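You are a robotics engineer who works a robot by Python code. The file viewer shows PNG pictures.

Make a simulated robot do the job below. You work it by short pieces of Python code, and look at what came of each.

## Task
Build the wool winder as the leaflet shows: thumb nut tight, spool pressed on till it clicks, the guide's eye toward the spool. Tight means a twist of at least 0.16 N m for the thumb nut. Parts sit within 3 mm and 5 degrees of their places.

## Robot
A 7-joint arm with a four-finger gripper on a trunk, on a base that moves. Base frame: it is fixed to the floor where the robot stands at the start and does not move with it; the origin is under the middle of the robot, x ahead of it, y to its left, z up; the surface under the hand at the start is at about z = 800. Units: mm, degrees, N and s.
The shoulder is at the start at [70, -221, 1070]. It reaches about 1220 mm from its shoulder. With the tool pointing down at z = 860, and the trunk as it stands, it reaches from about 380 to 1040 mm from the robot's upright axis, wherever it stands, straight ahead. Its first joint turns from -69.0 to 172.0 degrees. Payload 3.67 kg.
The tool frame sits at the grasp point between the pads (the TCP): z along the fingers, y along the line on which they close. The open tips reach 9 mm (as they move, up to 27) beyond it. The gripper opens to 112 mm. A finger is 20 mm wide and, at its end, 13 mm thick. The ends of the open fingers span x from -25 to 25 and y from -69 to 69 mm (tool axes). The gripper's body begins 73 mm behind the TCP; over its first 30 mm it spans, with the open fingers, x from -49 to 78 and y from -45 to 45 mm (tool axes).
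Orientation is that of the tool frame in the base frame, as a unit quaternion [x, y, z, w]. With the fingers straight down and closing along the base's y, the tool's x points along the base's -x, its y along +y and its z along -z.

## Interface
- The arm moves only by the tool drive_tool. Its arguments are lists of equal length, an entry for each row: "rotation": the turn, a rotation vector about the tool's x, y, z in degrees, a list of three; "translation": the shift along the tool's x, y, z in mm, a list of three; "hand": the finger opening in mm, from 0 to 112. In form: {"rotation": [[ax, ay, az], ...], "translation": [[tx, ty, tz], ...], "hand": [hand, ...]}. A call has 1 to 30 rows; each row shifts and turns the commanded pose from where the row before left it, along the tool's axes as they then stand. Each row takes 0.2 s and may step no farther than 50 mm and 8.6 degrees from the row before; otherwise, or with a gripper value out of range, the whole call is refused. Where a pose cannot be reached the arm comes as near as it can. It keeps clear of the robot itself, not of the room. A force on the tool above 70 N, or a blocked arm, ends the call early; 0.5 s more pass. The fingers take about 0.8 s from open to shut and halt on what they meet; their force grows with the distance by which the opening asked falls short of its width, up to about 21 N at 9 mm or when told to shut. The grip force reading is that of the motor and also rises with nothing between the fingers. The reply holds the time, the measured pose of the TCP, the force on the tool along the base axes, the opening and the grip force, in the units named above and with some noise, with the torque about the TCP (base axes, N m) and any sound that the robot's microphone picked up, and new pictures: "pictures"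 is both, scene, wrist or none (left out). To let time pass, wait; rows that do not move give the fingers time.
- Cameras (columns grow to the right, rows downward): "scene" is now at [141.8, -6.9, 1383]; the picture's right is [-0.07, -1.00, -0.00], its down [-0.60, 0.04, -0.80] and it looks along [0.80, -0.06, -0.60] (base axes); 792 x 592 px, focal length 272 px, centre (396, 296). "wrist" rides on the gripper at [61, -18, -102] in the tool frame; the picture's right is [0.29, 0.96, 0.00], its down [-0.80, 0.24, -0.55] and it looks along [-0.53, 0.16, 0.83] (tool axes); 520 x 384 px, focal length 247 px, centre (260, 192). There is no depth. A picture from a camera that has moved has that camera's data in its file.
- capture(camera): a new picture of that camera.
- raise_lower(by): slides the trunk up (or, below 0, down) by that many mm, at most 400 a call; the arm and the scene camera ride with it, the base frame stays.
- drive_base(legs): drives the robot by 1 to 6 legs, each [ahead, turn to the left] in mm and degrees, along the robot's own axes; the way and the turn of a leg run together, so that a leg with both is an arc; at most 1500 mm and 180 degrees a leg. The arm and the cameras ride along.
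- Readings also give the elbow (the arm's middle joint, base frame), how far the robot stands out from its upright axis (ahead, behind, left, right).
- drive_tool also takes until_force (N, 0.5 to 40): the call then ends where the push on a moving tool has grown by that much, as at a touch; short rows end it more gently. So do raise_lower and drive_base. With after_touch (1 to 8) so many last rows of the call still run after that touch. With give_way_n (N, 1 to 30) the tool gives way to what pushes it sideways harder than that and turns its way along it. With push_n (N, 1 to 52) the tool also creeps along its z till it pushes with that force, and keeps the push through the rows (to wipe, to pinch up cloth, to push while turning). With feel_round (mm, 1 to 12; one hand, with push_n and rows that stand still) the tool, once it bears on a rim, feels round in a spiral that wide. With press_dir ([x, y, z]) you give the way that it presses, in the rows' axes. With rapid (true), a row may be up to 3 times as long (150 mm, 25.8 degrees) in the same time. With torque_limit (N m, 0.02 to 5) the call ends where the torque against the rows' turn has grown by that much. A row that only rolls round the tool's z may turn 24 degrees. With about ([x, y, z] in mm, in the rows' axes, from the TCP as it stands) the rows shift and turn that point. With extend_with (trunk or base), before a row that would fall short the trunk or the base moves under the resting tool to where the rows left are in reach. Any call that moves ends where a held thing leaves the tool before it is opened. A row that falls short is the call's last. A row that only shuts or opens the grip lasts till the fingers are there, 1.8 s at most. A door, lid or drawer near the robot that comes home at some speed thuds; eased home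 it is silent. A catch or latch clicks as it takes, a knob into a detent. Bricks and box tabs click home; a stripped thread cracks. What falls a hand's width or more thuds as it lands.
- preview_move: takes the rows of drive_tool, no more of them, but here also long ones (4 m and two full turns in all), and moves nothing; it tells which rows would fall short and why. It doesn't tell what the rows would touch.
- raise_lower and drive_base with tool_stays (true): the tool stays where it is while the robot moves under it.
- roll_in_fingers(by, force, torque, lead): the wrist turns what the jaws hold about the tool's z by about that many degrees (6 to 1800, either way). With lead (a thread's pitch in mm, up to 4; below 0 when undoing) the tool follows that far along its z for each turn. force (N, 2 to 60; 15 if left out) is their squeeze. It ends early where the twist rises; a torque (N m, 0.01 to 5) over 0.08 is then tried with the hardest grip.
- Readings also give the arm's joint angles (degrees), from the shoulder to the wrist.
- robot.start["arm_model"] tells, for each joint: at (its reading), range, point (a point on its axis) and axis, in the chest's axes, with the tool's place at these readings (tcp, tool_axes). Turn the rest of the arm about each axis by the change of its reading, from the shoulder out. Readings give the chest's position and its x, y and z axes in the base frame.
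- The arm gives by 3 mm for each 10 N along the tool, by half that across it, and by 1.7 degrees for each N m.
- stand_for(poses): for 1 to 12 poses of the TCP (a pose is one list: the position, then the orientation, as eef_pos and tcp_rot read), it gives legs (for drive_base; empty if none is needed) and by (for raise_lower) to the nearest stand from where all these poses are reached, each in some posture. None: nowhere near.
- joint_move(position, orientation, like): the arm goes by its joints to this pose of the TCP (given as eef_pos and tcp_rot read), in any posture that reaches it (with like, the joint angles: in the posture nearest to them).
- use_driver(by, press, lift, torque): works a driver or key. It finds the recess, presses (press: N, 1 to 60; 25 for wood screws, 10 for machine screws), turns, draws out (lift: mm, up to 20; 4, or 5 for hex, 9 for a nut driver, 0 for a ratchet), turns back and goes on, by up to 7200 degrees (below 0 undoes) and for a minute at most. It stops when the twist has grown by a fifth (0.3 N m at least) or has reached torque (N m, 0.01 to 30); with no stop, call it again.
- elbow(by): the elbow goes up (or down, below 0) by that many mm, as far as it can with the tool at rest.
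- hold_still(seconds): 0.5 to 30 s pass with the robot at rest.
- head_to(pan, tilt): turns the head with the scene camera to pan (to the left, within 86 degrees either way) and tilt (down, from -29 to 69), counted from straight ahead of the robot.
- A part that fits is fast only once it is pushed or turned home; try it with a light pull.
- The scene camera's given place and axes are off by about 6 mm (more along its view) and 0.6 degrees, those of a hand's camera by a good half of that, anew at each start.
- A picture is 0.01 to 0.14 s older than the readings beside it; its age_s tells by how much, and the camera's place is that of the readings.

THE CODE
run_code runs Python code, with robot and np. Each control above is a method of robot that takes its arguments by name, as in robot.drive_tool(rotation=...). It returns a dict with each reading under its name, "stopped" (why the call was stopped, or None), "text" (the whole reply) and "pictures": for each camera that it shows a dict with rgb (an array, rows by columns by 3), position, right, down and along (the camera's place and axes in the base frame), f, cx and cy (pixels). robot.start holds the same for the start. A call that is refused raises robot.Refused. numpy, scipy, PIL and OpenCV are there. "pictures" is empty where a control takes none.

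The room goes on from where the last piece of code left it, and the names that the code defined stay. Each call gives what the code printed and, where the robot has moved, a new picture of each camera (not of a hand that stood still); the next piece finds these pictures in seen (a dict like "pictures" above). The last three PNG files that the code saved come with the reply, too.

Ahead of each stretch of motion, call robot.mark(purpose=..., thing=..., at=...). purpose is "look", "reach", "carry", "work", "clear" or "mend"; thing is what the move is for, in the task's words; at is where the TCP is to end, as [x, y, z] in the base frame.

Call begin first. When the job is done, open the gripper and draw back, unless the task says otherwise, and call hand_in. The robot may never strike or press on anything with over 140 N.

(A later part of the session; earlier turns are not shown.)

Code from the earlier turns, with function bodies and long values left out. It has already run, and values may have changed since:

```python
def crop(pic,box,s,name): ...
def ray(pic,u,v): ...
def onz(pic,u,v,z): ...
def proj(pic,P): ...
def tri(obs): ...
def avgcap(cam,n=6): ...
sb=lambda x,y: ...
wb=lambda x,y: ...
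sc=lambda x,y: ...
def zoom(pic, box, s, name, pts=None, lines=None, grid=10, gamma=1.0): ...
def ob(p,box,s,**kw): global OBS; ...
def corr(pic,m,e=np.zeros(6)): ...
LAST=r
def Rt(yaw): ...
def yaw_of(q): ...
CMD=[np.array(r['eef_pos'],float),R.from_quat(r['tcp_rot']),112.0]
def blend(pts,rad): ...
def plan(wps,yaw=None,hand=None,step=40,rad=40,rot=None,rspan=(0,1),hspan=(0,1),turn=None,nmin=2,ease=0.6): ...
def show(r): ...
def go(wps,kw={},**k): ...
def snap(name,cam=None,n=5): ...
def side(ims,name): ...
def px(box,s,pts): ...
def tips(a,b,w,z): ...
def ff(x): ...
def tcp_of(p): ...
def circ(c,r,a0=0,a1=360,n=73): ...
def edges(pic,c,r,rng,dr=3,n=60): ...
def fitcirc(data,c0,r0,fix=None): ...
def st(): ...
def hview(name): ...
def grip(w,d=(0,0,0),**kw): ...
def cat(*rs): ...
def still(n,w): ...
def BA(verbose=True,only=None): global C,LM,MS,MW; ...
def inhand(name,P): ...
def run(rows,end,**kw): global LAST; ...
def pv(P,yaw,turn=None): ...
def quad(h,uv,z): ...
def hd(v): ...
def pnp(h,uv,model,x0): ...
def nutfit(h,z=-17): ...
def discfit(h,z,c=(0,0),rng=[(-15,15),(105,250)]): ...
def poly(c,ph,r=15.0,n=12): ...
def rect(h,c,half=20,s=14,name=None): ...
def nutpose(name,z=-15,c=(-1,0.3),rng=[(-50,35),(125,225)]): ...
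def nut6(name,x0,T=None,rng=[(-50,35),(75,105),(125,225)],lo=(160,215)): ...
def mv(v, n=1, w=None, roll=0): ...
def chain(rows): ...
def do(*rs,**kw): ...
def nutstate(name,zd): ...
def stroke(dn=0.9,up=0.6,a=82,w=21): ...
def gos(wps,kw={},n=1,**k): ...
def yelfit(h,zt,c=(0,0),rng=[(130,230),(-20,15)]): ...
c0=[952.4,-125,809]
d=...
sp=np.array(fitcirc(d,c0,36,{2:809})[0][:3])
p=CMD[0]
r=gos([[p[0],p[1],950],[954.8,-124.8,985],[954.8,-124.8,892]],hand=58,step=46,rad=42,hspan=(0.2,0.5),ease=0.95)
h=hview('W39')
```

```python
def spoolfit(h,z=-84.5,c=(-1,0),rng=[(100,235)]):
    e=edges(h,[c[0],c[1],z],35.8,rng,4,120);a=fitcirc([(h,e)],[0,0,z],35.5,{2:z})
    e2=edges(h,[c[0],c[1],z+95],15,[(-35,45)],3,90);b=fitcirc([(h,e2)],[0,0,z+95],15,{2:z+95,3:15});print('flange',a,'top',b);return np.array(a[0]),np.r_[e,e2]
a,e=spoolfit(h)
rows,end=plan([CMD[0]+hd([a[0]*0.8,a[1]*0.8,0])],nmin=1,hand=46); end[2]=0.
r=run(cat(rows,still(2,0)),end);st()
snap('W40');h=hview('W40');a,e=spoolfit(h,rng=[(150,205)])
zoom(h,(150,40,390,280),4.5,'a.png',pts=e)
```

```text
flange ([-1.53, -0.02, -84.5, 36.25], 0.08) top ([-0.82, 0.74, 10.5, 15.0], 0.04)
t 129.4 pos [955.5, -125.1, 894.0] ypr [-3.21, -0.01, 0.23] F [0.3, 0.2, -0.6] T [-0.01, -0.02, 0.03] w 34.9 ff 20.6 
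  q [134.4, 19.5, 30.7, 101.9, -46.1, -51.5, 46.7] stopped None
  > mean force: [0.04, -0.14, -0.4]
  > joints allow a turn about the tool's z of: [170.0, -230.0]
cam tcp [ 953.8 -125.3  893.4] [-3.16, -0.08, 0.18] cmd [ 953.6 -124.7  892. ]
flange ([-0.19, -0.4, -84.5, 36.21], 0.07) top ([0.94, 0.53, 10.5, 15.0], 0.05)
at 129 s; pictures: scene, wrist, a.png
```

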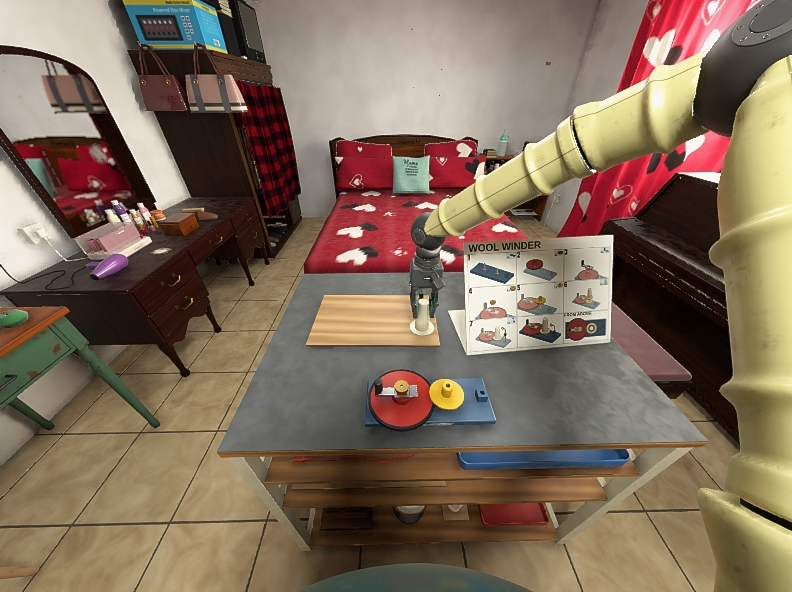

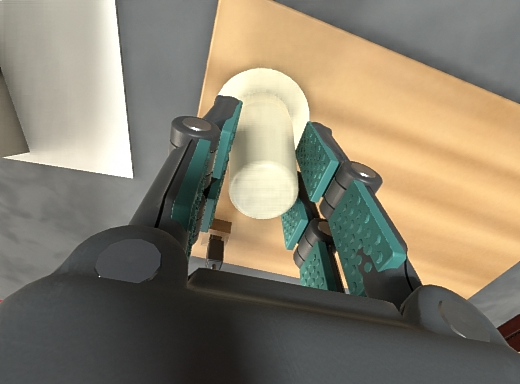

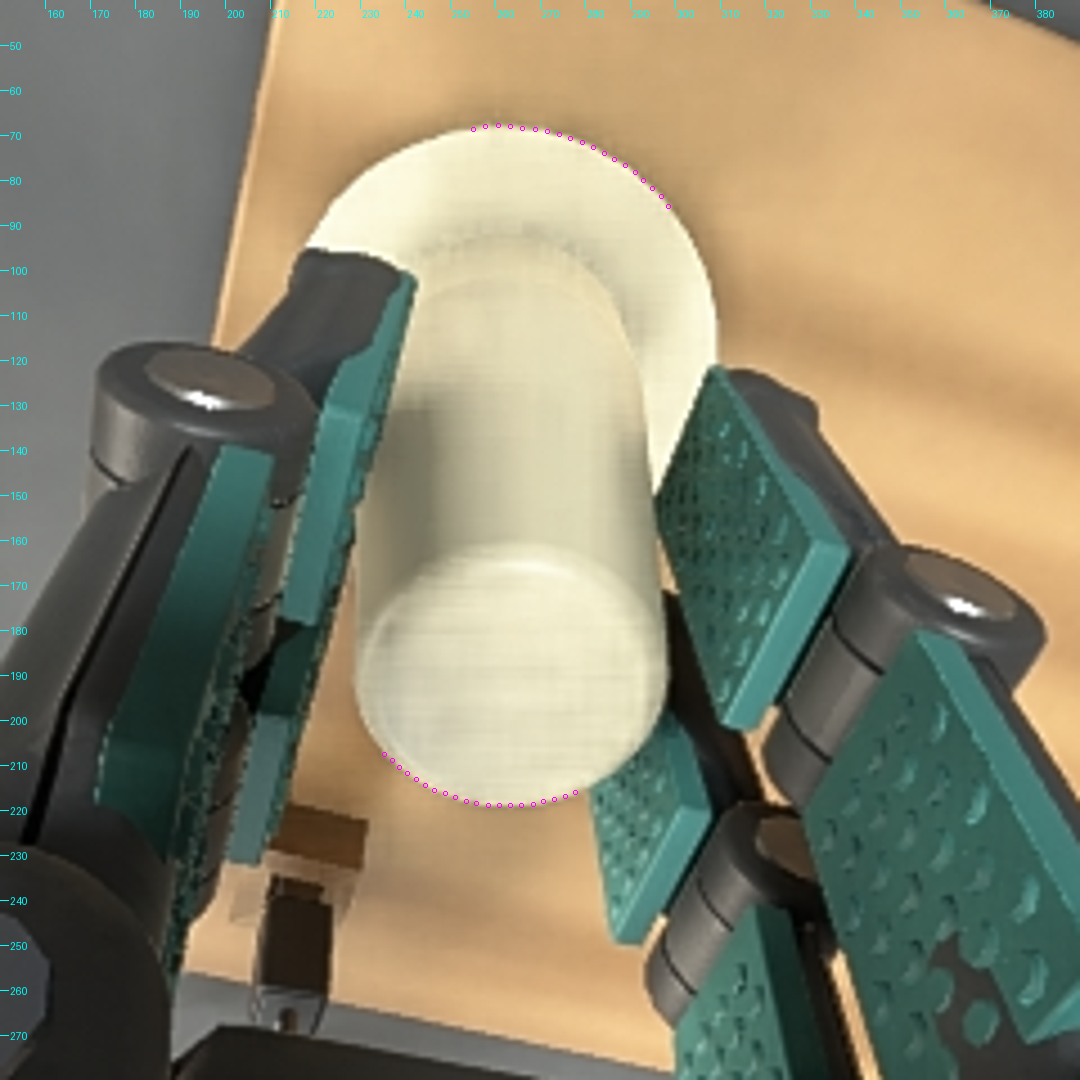

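```python
CMD[0][2]=893.3
robot.mark(purpose="carry",thing="spool",at=[706.8,-141.8,925])
p=CMD[0]
r=gos([[p[0],p[1],975],[706.8,-141.8,992],[706.8,-141.8,959]],step=40,rad=36,ease=1.0,n=2);st()
snap('W41');h=hview('W41');a,e=spoolfit(h,rng=[(150,205)]);snap('S41')
zoom(h,(130,30,430,200),4.5,'a.png',pts=e)
zoom(h,(140,55,220,125),12,'b.png')
```

```text
every row is in reach 16
t 132.7 pos [708.9, -142.4, 960.3] ypr [-3.21, -0.01, 0.23] F [0.2, 0.0, 0.0] T [0.0, 0.01, 0.0] w 34.9 ff 21.0 
  q [157.5, 25.8, 28.0, 134.7, -47.8, -46.1, 60.3] stopped None
  > mean force: [-0.15, -0.13, -0.67]
  > joints allow a turn about the tool's z of: [170.0, -250.0]
cam tcp [ 708.7 -142.3  957.5] [-3.2, -0.07, 0.21] cmd [ 706.8 -141.8  959. ]
flange ([18.45, 3.43, -84.5, 55.23], 0.16) top ([0.98, 0.56, 10.5, 15.0], 0.05)
at 133 s; pictures: scene, wrist, a.png, b.png
```

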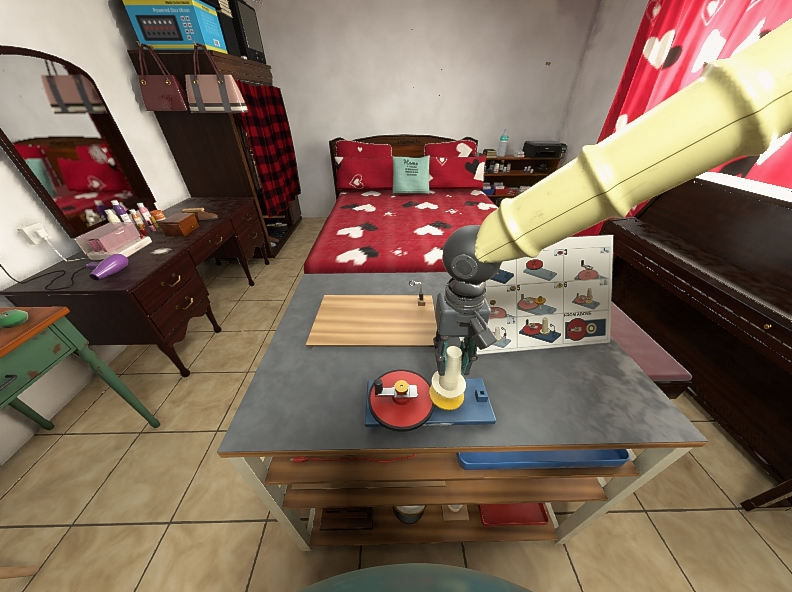

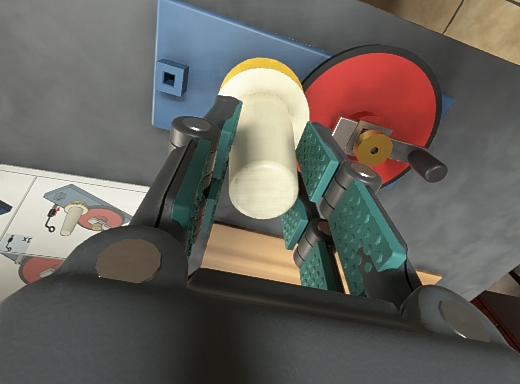

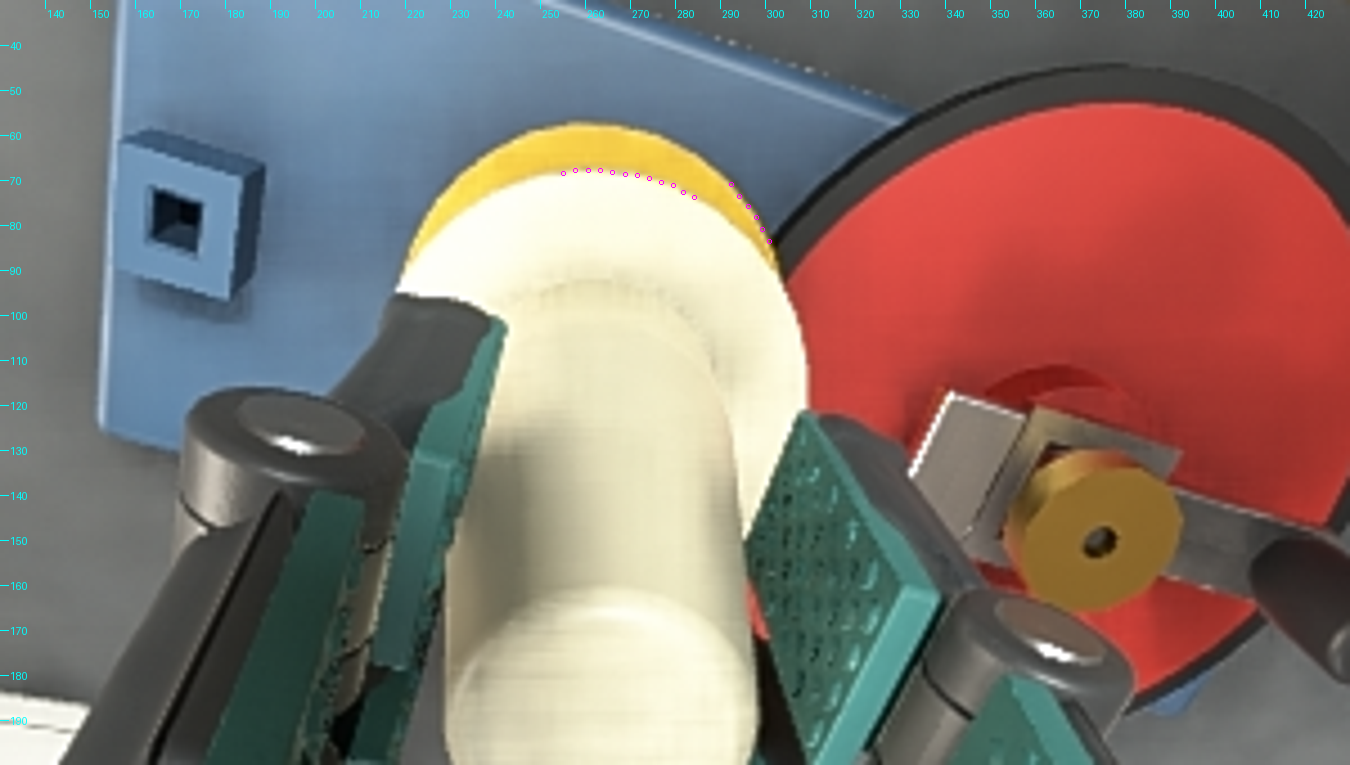

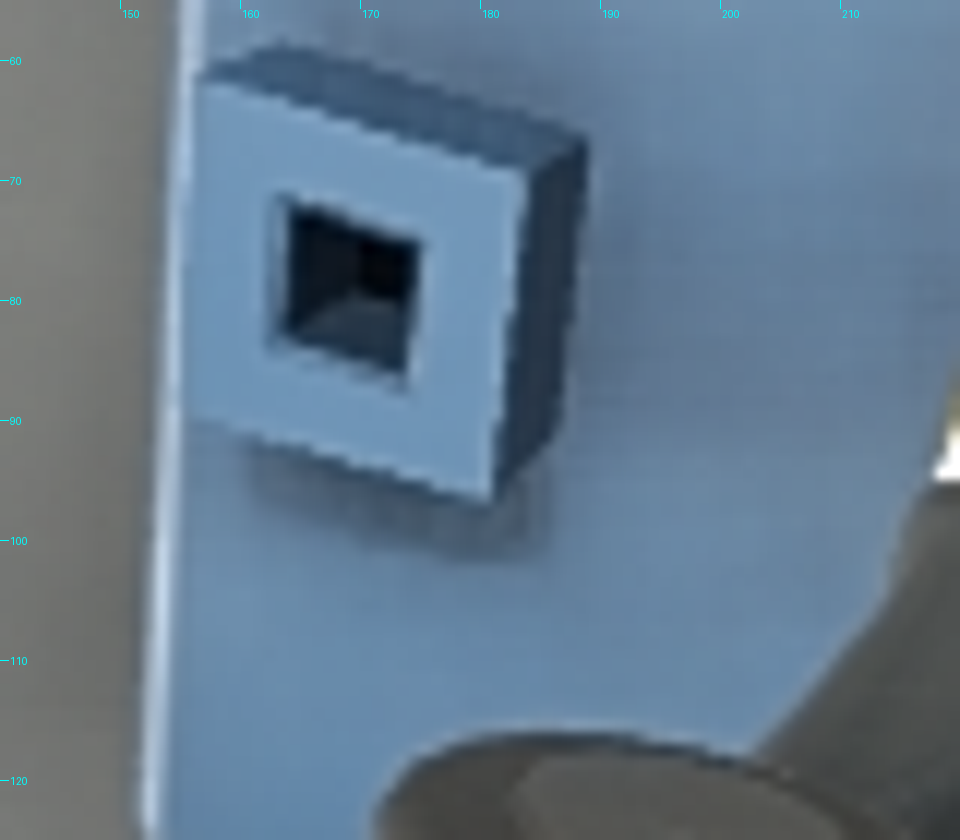

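```python
e=edges(h,[-0.2,-0.4,-84.5],36.2,[(100,240)],1.0,120);print('spool',fitcirc([(h,e)],[0,0,-84.5],36,{2:-84.5}))
e=edges(h,[-1,0,-122.7],38.3,[(140,240)],2.5,120);print('yellow',fitcirc([(h,e)],[0,0,-122.7],38.3,{2:-122.7,3:38.3}))
uvs=px((140,55),12,[(194,76),(526,177),(491,504),(180,414)])
for zs in(-120,-121,-122):
    q=quad(h,uvs,zs).mean(0);n=onz(h,*px((130,30),4.5,[(1100,541)])[0],zs+28.4)[:2]
    print(zs,n,np.linalg.norm(n-q),'pin2',np.round(q+(n-q)*80/180,2).tolist())
```

```text
spool ([-0.08, -0.44, -84.5, 36.43], 0.05)
yellow ([-0.9, -0.43, -122.7, 38.3], 0.06)
centre [-0.9, -79.72] sides [21.8 21.9 21.6 21.9] ang [0.3 0.2 0.1 0.7] 0.33
-120 [-1.3 98.8] 178.53366799005005 pin2 [-1.06, -0.37]
centre [-0.64, -80.0] sides [21.9 22.  21.7 22. ] ang [0.3 0.2 0.1 0.7] 0.33
-121 [-1.  99.4] 179.42063831129715 pin2 [-0.79, -0.26]
centre [-0.39, -80.28] sides [22.  22.1 21.8 22.1] ang [0.3 0.2 0.1 0.7] 0.33
-122 [ -0.7 100. ] 180.3076163924665 pin2 [-0.52, -0.14]
at 133 s; pictures: none, as the robot has not moved
```

```python
p=CMD[0]+hd([-0.6,0,0])
r=go([p-[0,0,3],p-[0,0,37]],step=4.3,rad=2,ease=0,kw=dict(until_force=6));st()
snap('W42');h=hview('W42');snap('S42')
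e=edges(h,[-0.2,-0.4,-84.5],36.2,[(100,240)],1.0,120);print('spool',fitcirc([(h,e)],[0,0,-84.5],36,{2:-84.5}))
zoom(h,(110,30,430,220),4.2,'a.png')
zoom(C['S42'],(355,340,505,435),8,'b.png')
```

```text
rows 9
t 135.5 pos [709.0, -140.9, 924.4] ypr [-3.21, -0.12, 0.23] F [-0.5, 0.3, 1.0] T [0.1, 0.01, 0.01] w 34.9 ff 20.7 
  q [154.7, 23.7, 26.2, 135.7, -50.9, -41.3, 62.4] stopped stopped in row 9: the force on the tool changed by as much as was asked; the commanded pose now lies on the row's line, as far along as the tool got
  > joints allow a turn about the tool's z of: [180.0, -250.0]
  > heard: snap
  > stopped in row 9: the force on the tool changed by as much as was asked; the commanded pose now lies on the row's line, as far along as the tool got
cam tcp [ 707.6 -140.5  923.6] [-3.14, -0.13, 0.31] cmd [ 706.2 -141.8  924.3]
spool ([-0.12, -0.49, -84.5, 36.38], 0.05)
at 135 s; pictures: scene, wrist, a.png, b.png
```

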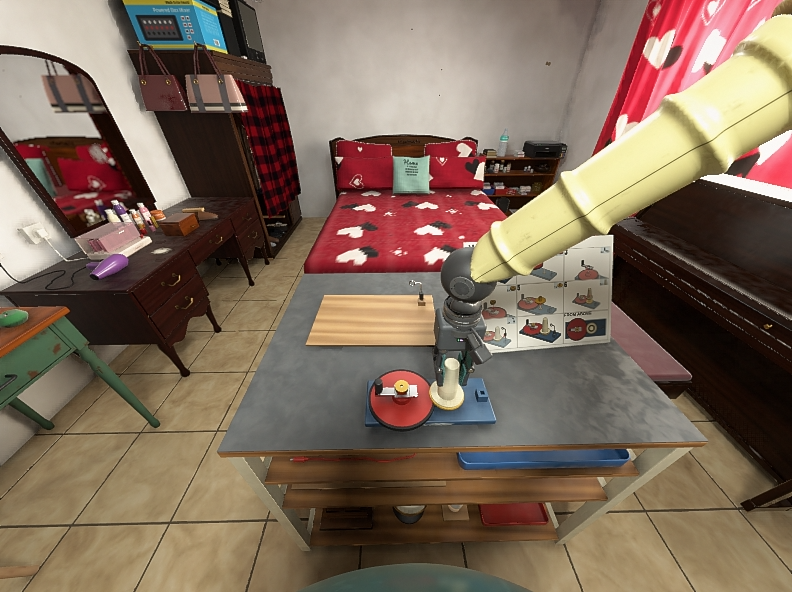

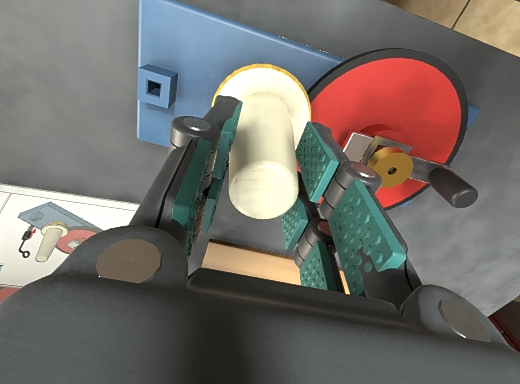

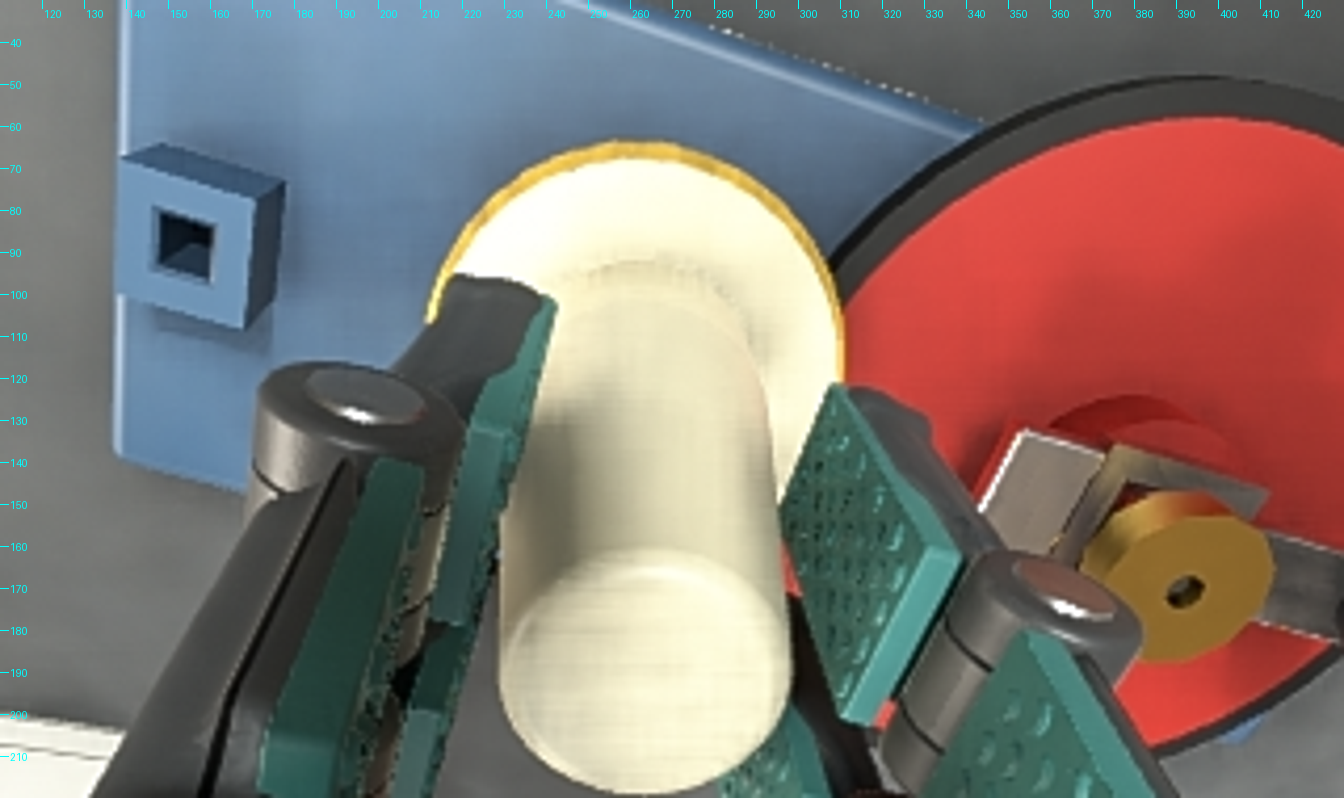

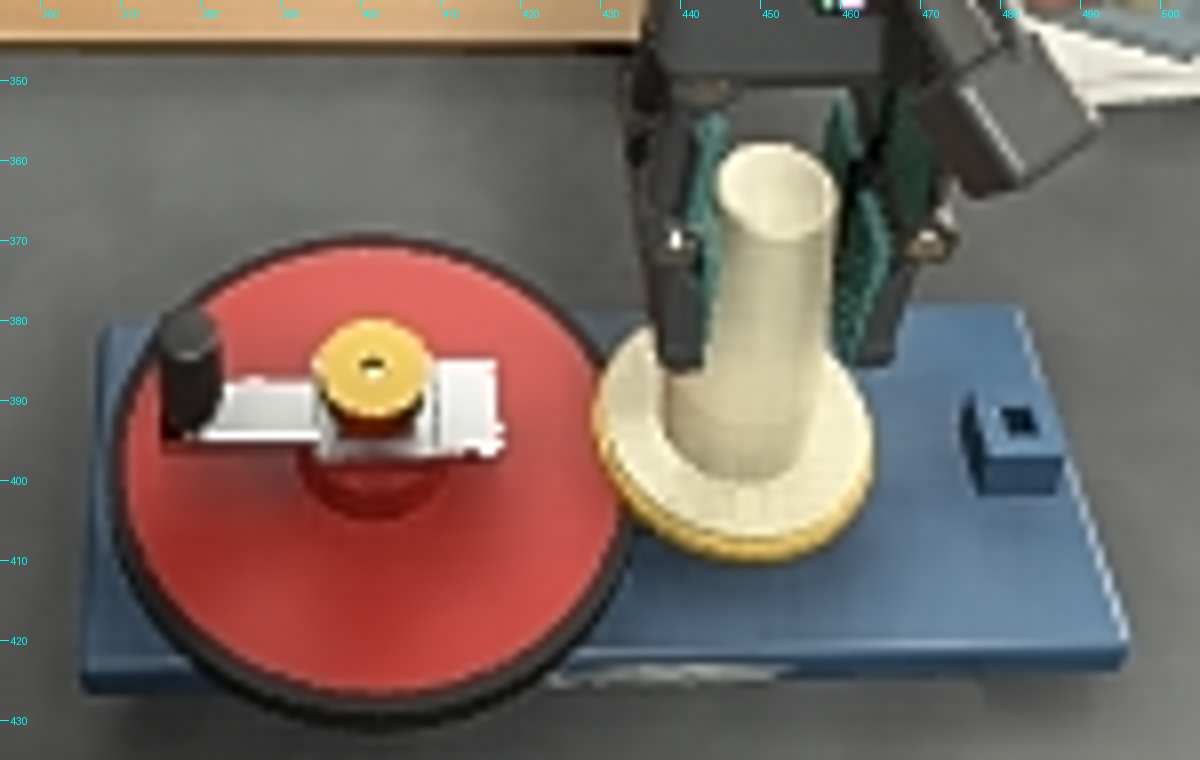

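```python
robot.mark(purpose="work",thing="spool",at=[706.5,-141.5,924])
def yz(name):
    h=hview(name);e=edges(h,[0,-0.4,-87.7],38.6,[(150,240)],1.2,120);print('yellow',fitcirc([(h,e)],[0,0,-87.7],38.3,{3:38.3}));discfit(h,-92.5,(0,100),[(95,235)])
yz('W42')
r=do(mv([0,0,-3.6],2),still(2,0));st()
snap('W43');yz('W43')
# guide, from the earlier pictures
side([zoom(C['W39'],(190,205,245,275),12,'a.png',gamma=0.6),zoom(C['S42'],(402,274,435,312),18,'a.png',gamma=0.8)],'a.png')
zoom(C['W2'],(0,150,110,275),8,'b.png',gamma=0.55)
```

```text
yellow ([-0.27, -0.55, -88.24, 38.3], 0.07)
disc ([-1.47, 98.42, -93.99, 68.04], 0.04) 47
t 136.3 pos [709.0, -140.8, 924.4] ypr [-3.21, -0.23, 0.11] F [0.1, -2.0, 12.1] T [-0.03, 0.05, 0.02] w 34.9 ff 20.9 
  q [154.6, 23.6, 26.2, 135.6, -50.9, -41.3, 62.4] stopped None
  > mean force: [-0.41, -0.85, 12.62]
  > joints allow a turn about the tool's z of: [180.0, -250.0]
cam tcp [ 707.6 -140.4  923.6] [-3.14, -0.15, 0.24] cmd [ 706.2 -141.8  920.7]
yellow ([-0.29, -0.57, -88.18, 38.3], 0.07)
disc ([-1.45, 98.31, -93.79, 68.04], 0.06) 47
at 136 s; pictures: scene, wrist, a.png, b.png
```

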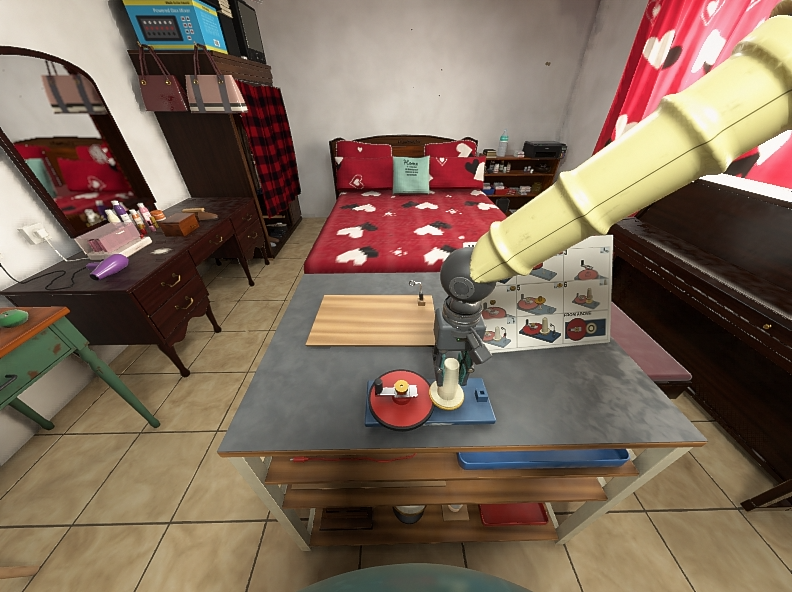

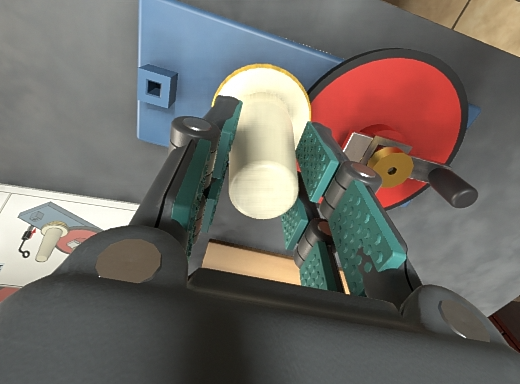

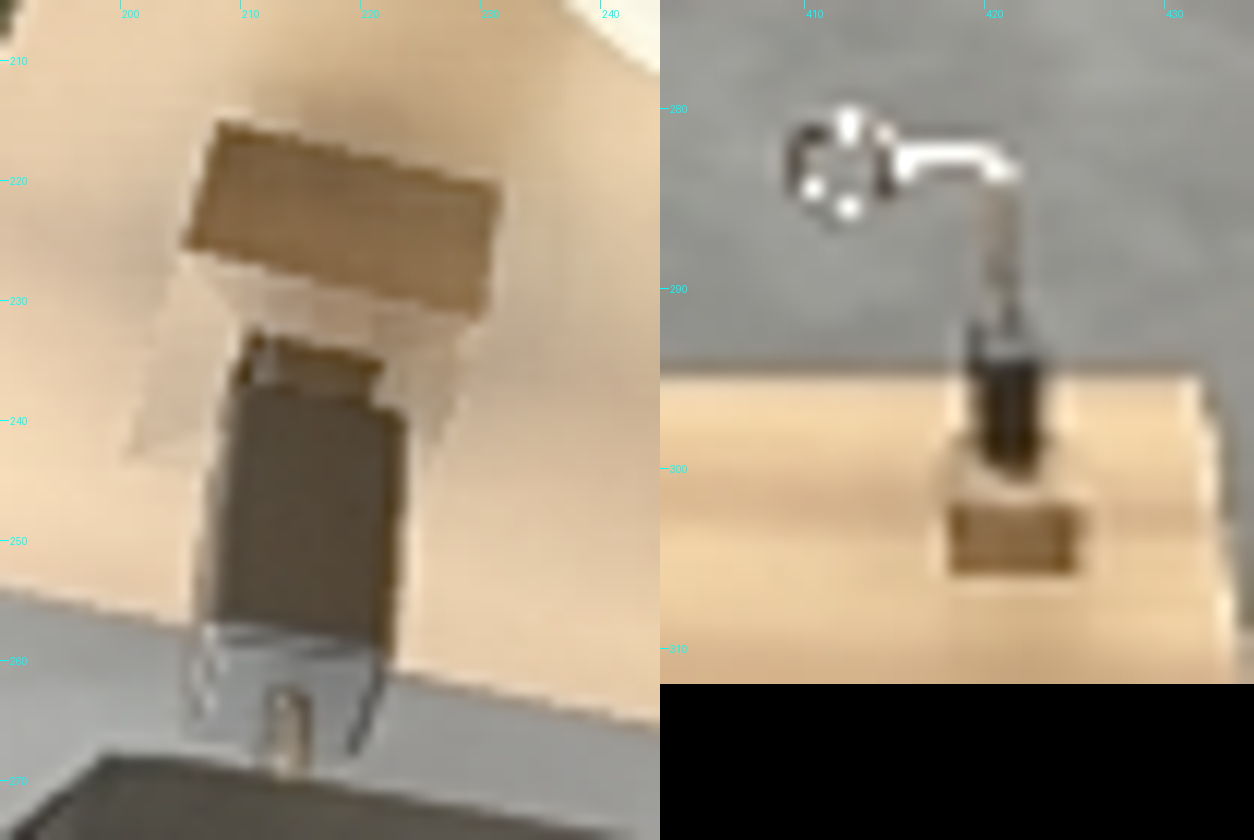

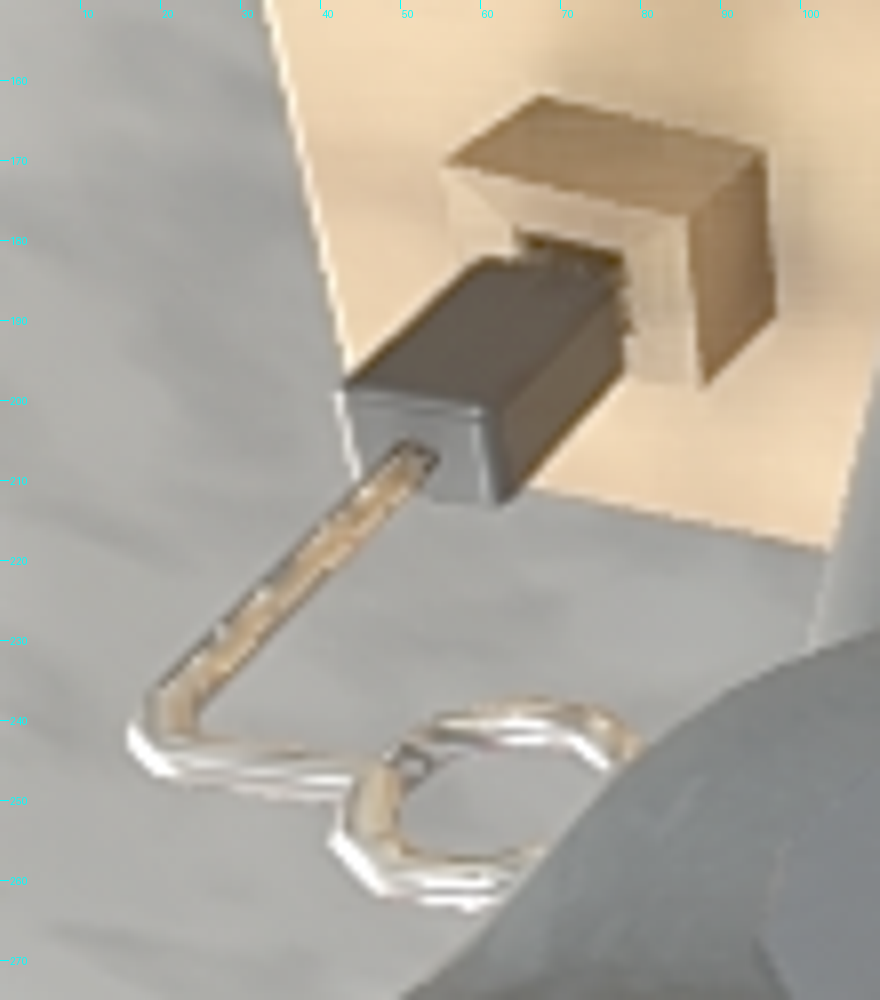

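```python
A=lambda x,y:(C['W2'],x/8,150+y/8);B=lambda x,y:(C['W39'],190+x/12,205+y/12)
G={}
for n,a,b in[('holder top FR',(442,164),(181,247)),('holder top FL',(689,217),(483,321)),('holder foot FR',(540,94),(220,118)),('holder foot FL',(766,150),(503,186)),('block top FR',(336,388),(200,628)),('block top FL',(490,410),(393,652)),('block low FR',(482,257),(226,382)),('wire foot',(418,458),(288,700))]:
    G[n],e=tri([A(*a),B(*b)]);print(n,G[n],e)
zb=G['wire foot'][2]
print('block BL',onz(*A(500,507),zb),'holder BL',onz(*A(703,388),G['holder top FL'][2]))
for z in(885,888,891):print(z,[onz(*A(*a),z)[:2] for a in[(158,745),(497,803),(345,790),(520,698),(460,910)]])
def pv2(P,yaw,up=80):
    rows,end=plan([CMD[0]+[0,0,up],np.array(P)+[0,0,120],P],yaw=yaw,step=48,rspan=(0.2,0.8));print(P,yaw,len(rows['hand']),robot.preview_move(**rows)['text'])
pv2([1074,-152,860],-94.5);pv2([1074,-152,860],85.5);pv2([701,-237,870],-93.2);pv2([701,-237,870],86.8)
```

```text
holder top FR [1059.4 -154.4  821.6] [array([-0.5,  0.8]), array([ 0.3, -0.8])]
holder top FL [1061.5 -130.4  821.3] [array([-0.6,  1.2]), array([ 0.5, -1.1])]
holder foot FR [1059.  -154.   806.1] [array([-0.5,  0.9]), array([ 0.4, -0.9])]
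holder foot FL [1061.4 -130.4  805.8] [array([-0.4,  0.8]), array([ 0.3, -0.7])]
block top FR [1066.5 -146.7  851.3] [array([-0.9,  1.3]), array([ 0.5, -1.3])]
block top FL [1066.5 -133.1  850.9] [array([-0.8,  1.2]), array([ 0.5, -1.2])]
block low FR [1067.1 -149.   826.9] [array([-0.7,  1.2]), array([ 0.5, -1.1])]
wire foot [1072.3 -139.8  852.2] [array([-0.5,  0.7]), array([ 0.3, -0.7])]
block BL [1076.4 -132.9  852.2] holder BL [1083.7 -132.   821.3]
885 [array([1077.5, -139.9]), array([1079.2, -113.3]), array([1080.2, -125.8]), array([1065.5, -108.6]), array([1094.7, -119.8])]
888 [array([1073.8, -136.6]), array([1075.4, -110.7]), array([1076.3, -122.8]), array([1062. , -106.1]), array([1090.4, -116.9])]
891 [array([1070. , -133.2]), array([1071.5, -108. ]), array([1072.5, -119.9]), array([1058.5, -103.5]), array([1086.2, -114.1])]
[1074, -152, 860] -94.5 18 every row is in reach
[1074, -152, 860] 85.5 18 every row is in reach
[701, -237, 870] -93.2 18 every row is in reach
[701, -237, 870] 86.8 18 every row is in reach
at 136 s; pictures: scene, wrist
```

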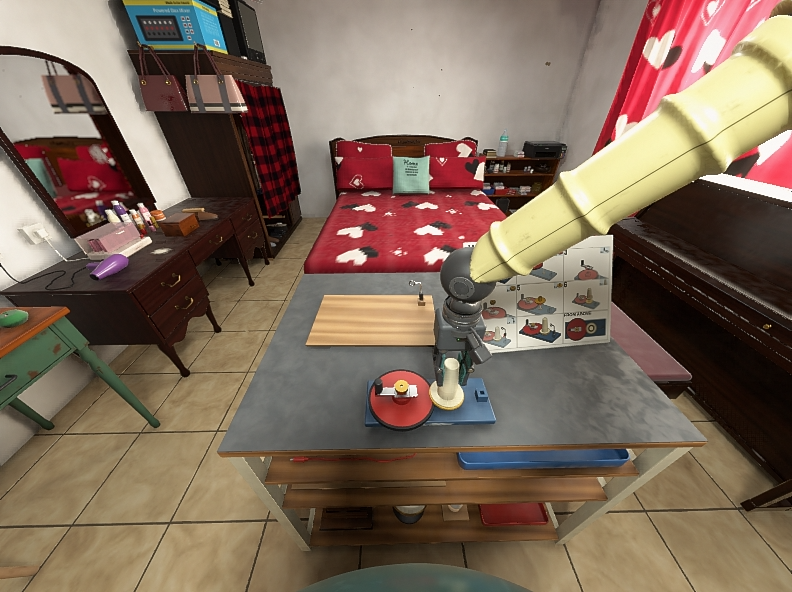

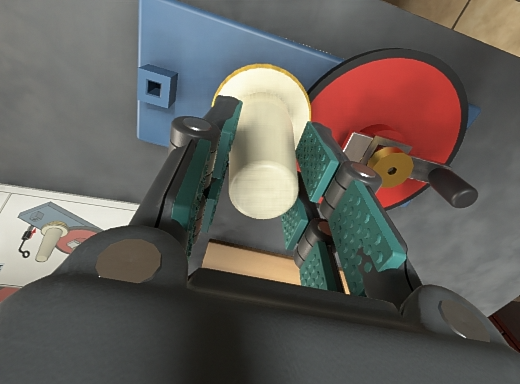

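```python
robot.mark(purpose="clear",thing="spool",at=[707,-142,1000])
r=do(mv([0,0,3.6],1,0),still(1,54))
snap('W44');yz('W44');h=hview('W44');e=edges(h,[-0.2,-0.4,-84.5],36.2,[(100,240)],1.2,120);print('spool',fitcirc([(h,e)],[0,0,-84.5],36,{2:-84.5}))
robot.mark(purpose="reach",thing="guide",at=[1071.3,-155.8,858])
p=CMD[0]
r=gos([[p[0],p[1],1015],[990,-130,1005],[1070,-156,985],[1070,-156,922]],yaw=-94.5,hand=38,step=46,rad=42,rspan=(0.2,0.88),hspan=(0.3,0.6),ease=0.95);st();print(r['elbow'])
snap('W45');h=hview('W45');snap('S45')
zoom(h,(180,20,380,230),5,'a.png',gamma=0.7)
zoom(C['S45'],(370,170,560,320),6,'b.png')
```

```text
t 137.4 pos [708.1, -140.3, 923.9] ypr [-3.21, -0.23, 0.11] F [0.2, 0.2, 0.5] T [-0.01, -0.02, -0.02] w 54.0 ff 0.1 
  q [154.7, 23.5, 26.1, 135.8, -50.8, -41.1, 62.4] stopped None
  > joints allow a turn about the tool's z of: [180.0, -250.0]
yellow ([0.55, -0.8, -89.25, 38.3], 0.05)
disc ([10.49, -26.07, 100.71, 68.04], 0.0) 22
spool ([1.5, -0.23, -84.5, 37.23], 0.11)
every row is in reach 18
t 141.4 pos [1072.0, -157.5, 921.6] ypr [-94.62, -0.34, 0.31] F [0.9, -0.5, -0.9] T [0.01, 0.01, 0.02] w 38.6 ff 0.1 
  q [133.5, 5.7, 14.3, 82.4, -17.5, -53.3, 111.1] stopped None
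  > joints allow a turn about the tool's z of: [90.0, -310.0]
cam tcp [1071.4 -156.1  921.3] [-94.65, -0.37, 0.38] cmd [1070. -156.  922.]
[677.0, -262.5, 1398.3]
at 141 s; pictures: scene, wrist, a.png, b.png
```

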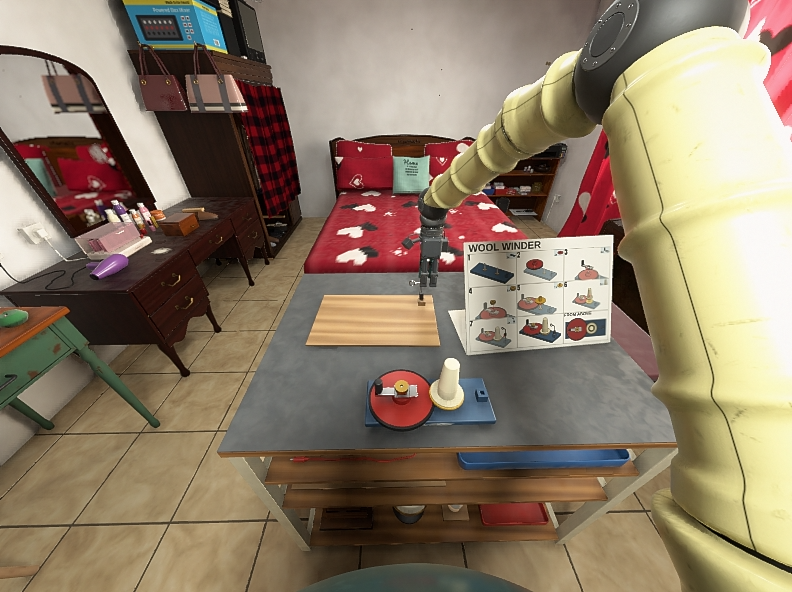

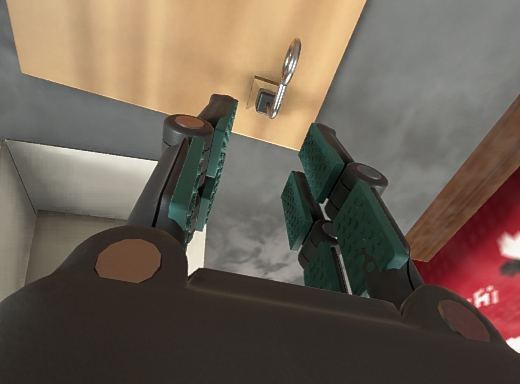

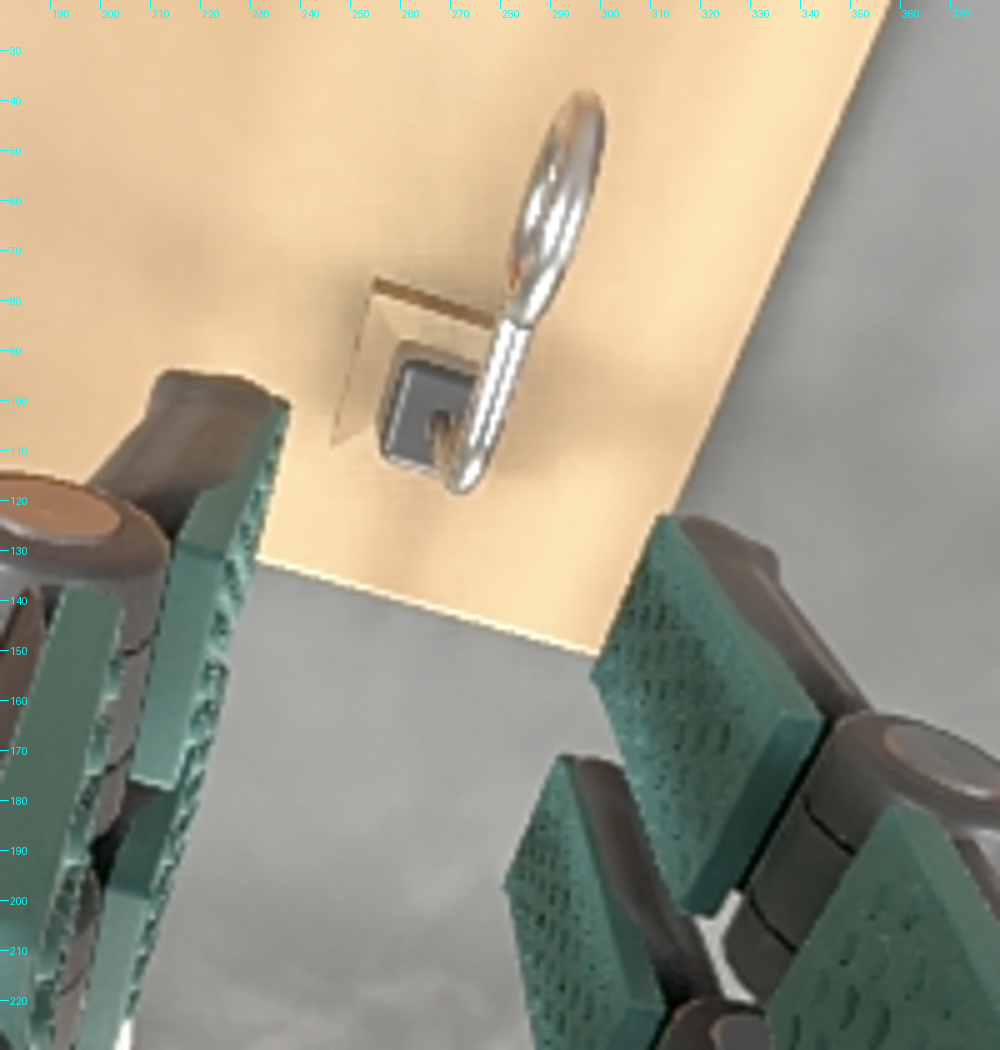

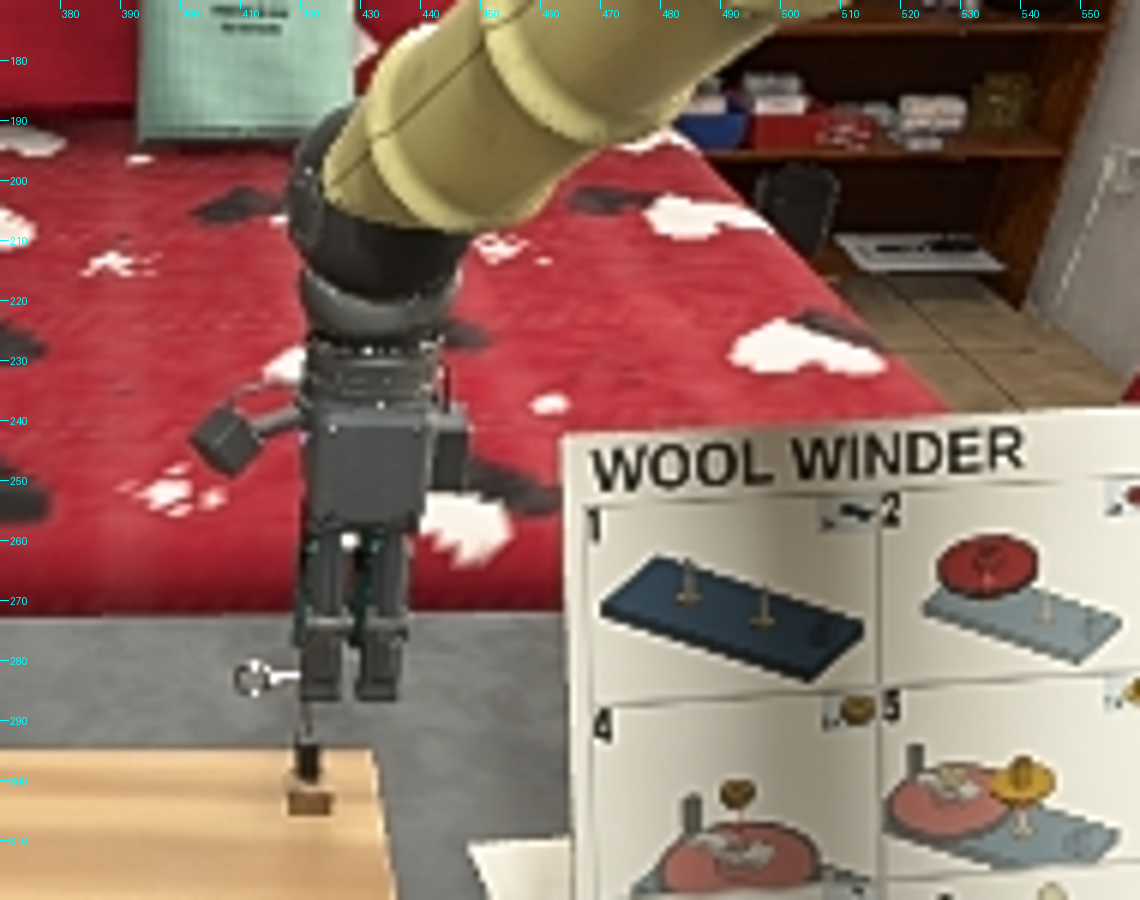

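```python
ob('W2',(0,150),8,hFR=(442,164),hFL=(689,217),hBL=(703,388),hfFL=(766,150),hfFR=(540,94),kFR=(336,388),kFL=(490,410),wfoot=(418,458),gbend=(160,745))
ob('W39',(190,205),12,hFR=(181,247),hFL=(483,321),hfFR=(220,118),hfFL=(503,186),kFR=(200,628),kFL=(393,652),wfoot=(288,700))
ob('W45',(180,20),5,hFL=(372,290),hFR=(329,446),hfFL=(376,276),kFL=(402,356),kFR=(380,459),gbend=(463,476),eye=(558,198),bBR=(600,657))
ob('W45',(0,0),1,bFR=(21,71.5))
BA(only=['hFR','hFL','hBL','hfFL','kFR','kFL','wfoot','gbend','eye','sock'])
for k in ['hFR','hFL','hBL','hfFL','kFR','kFL','wfoot','gbend','eye']:
    if k in LM: print(k,inhand('W45',LM[k]))
h=hview('W45')
zoom(h,(240,65,305,125),15,'a.png',gamma=0.8)
```

```text
MW [-0.72  2.72  3.74 -0.07 -0.22  0.23] [0.29 0.39 0.96 0.1  0.11 0.06]
MS [-4.27  2.   16.71  0.33  0.06  0.13] [1.94 2.01 1.86 0.15 0.14 0.13]
eye [1076.2 -109.   888.4] [0.7 0.5 1.3]
gbend [1073.3 -136.1  888.6] [0.7 0.5 1.2]
hFL [1061.3 -130.6  820.5] [0.7 0.5 1.3]
hFR [1059.  -154.4  821.2] [0.7 0.6 1.3]
hfFL [1061.7 -130.9  804.5] [0.7 0.6 1.4]
kFL [1066.2 -133.1  850.3] [0.7 0.5 1.2]
kFR [1066.  -146.6  850.8] [0.7 0.6 1.2]
sock [ 702.5 -220.8  838. ] [0.9 1.1 1.6]
wfoot [1072.1 -139.8  851.6] [0.9 0.6 1.3]
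  res ('W2', 'eye') [2.4 1.1]
hFR [ -1.2 -13.4 -99.5]
hFL [ -25.1  -13.  -100.3]
hfFL [ -24.8  -12.7 -116.4]
kFR [ -9.8  -6.8 -70. ]
kFL [-23.2  -7.7 -70.6]
wfoot [-17.   -1.3 -69.2]
gbend [-21.1  -0.2 -32.3]
eye [-48.3   0.5 -32.7]
at 141 s; pictures: a.png
```

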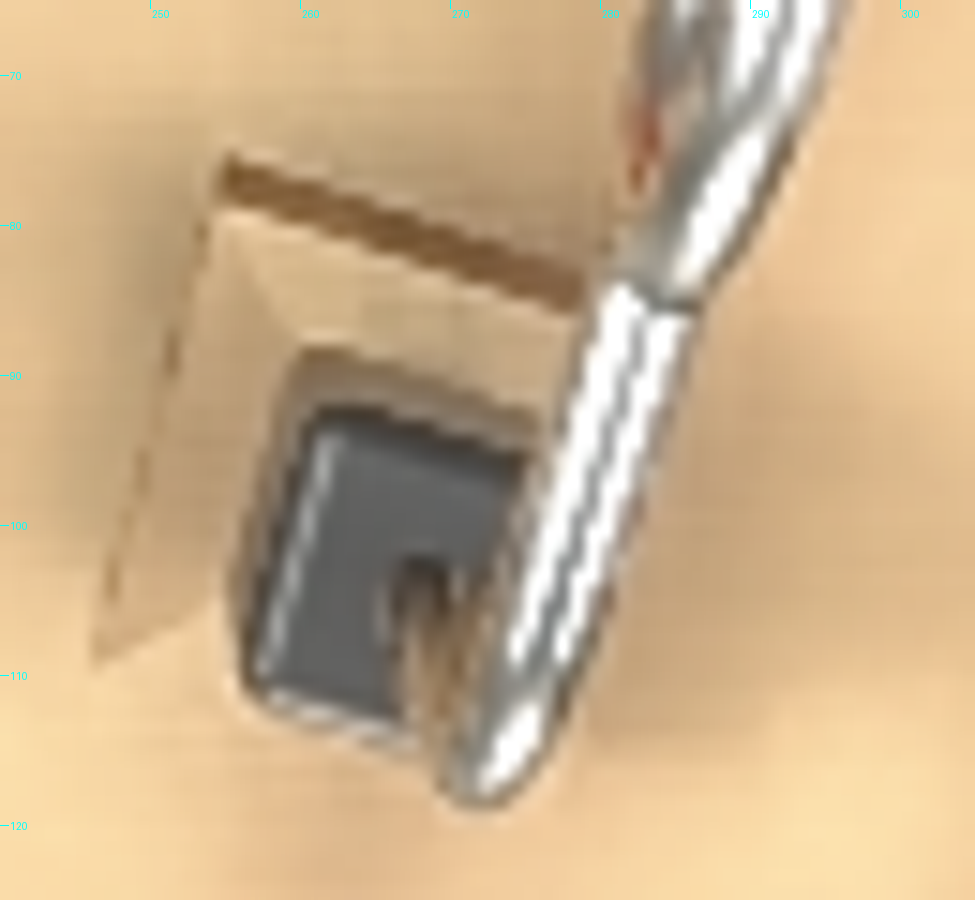

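```python
p=CMD[0]+hd([-0.3,-1.0,0])
r=gos([p-[0,0,15],p-[0,0,66.5]],hand=26,step=18,rad=8,hspan=(0,0.6),ease=0.9);st();print(r['elbow'])
snap('W46');h=hview('W46')
zoom(h,(210,20,370,200),6,'a.png',gamma=0.7,pts=[inhand('W45',LM[k])+[0.3,1.0,66.5] for k in ['hFR','hFL','hfFL','kFR','kFL','wfoot','gbend','eye']])
```

```text
every row is in reach 7
t 143.3 pos [1070.5, -155.5, 856.0] ypr [-94.46, -0.08, -0.08] F [-0.3, 1.4, -0.6] T [-0.03, 0.01, -0.03] w 24.7 ff 0.0 
  q [129.1, 5.0, 13.6, 83.0, -18.2, -48.6, 111.7] stopped None
  > joints allow a turn about the tool's z of: [90.0, -310.0]
cam tcp [1070.  -155.6  854.7] [-94.5, -0.13, 0.22] cmd [1069.  -155.6  855.5]
[699.6, -260.0, 1367.2]
at 143 s; pictures: scene, wrist, a.png
```

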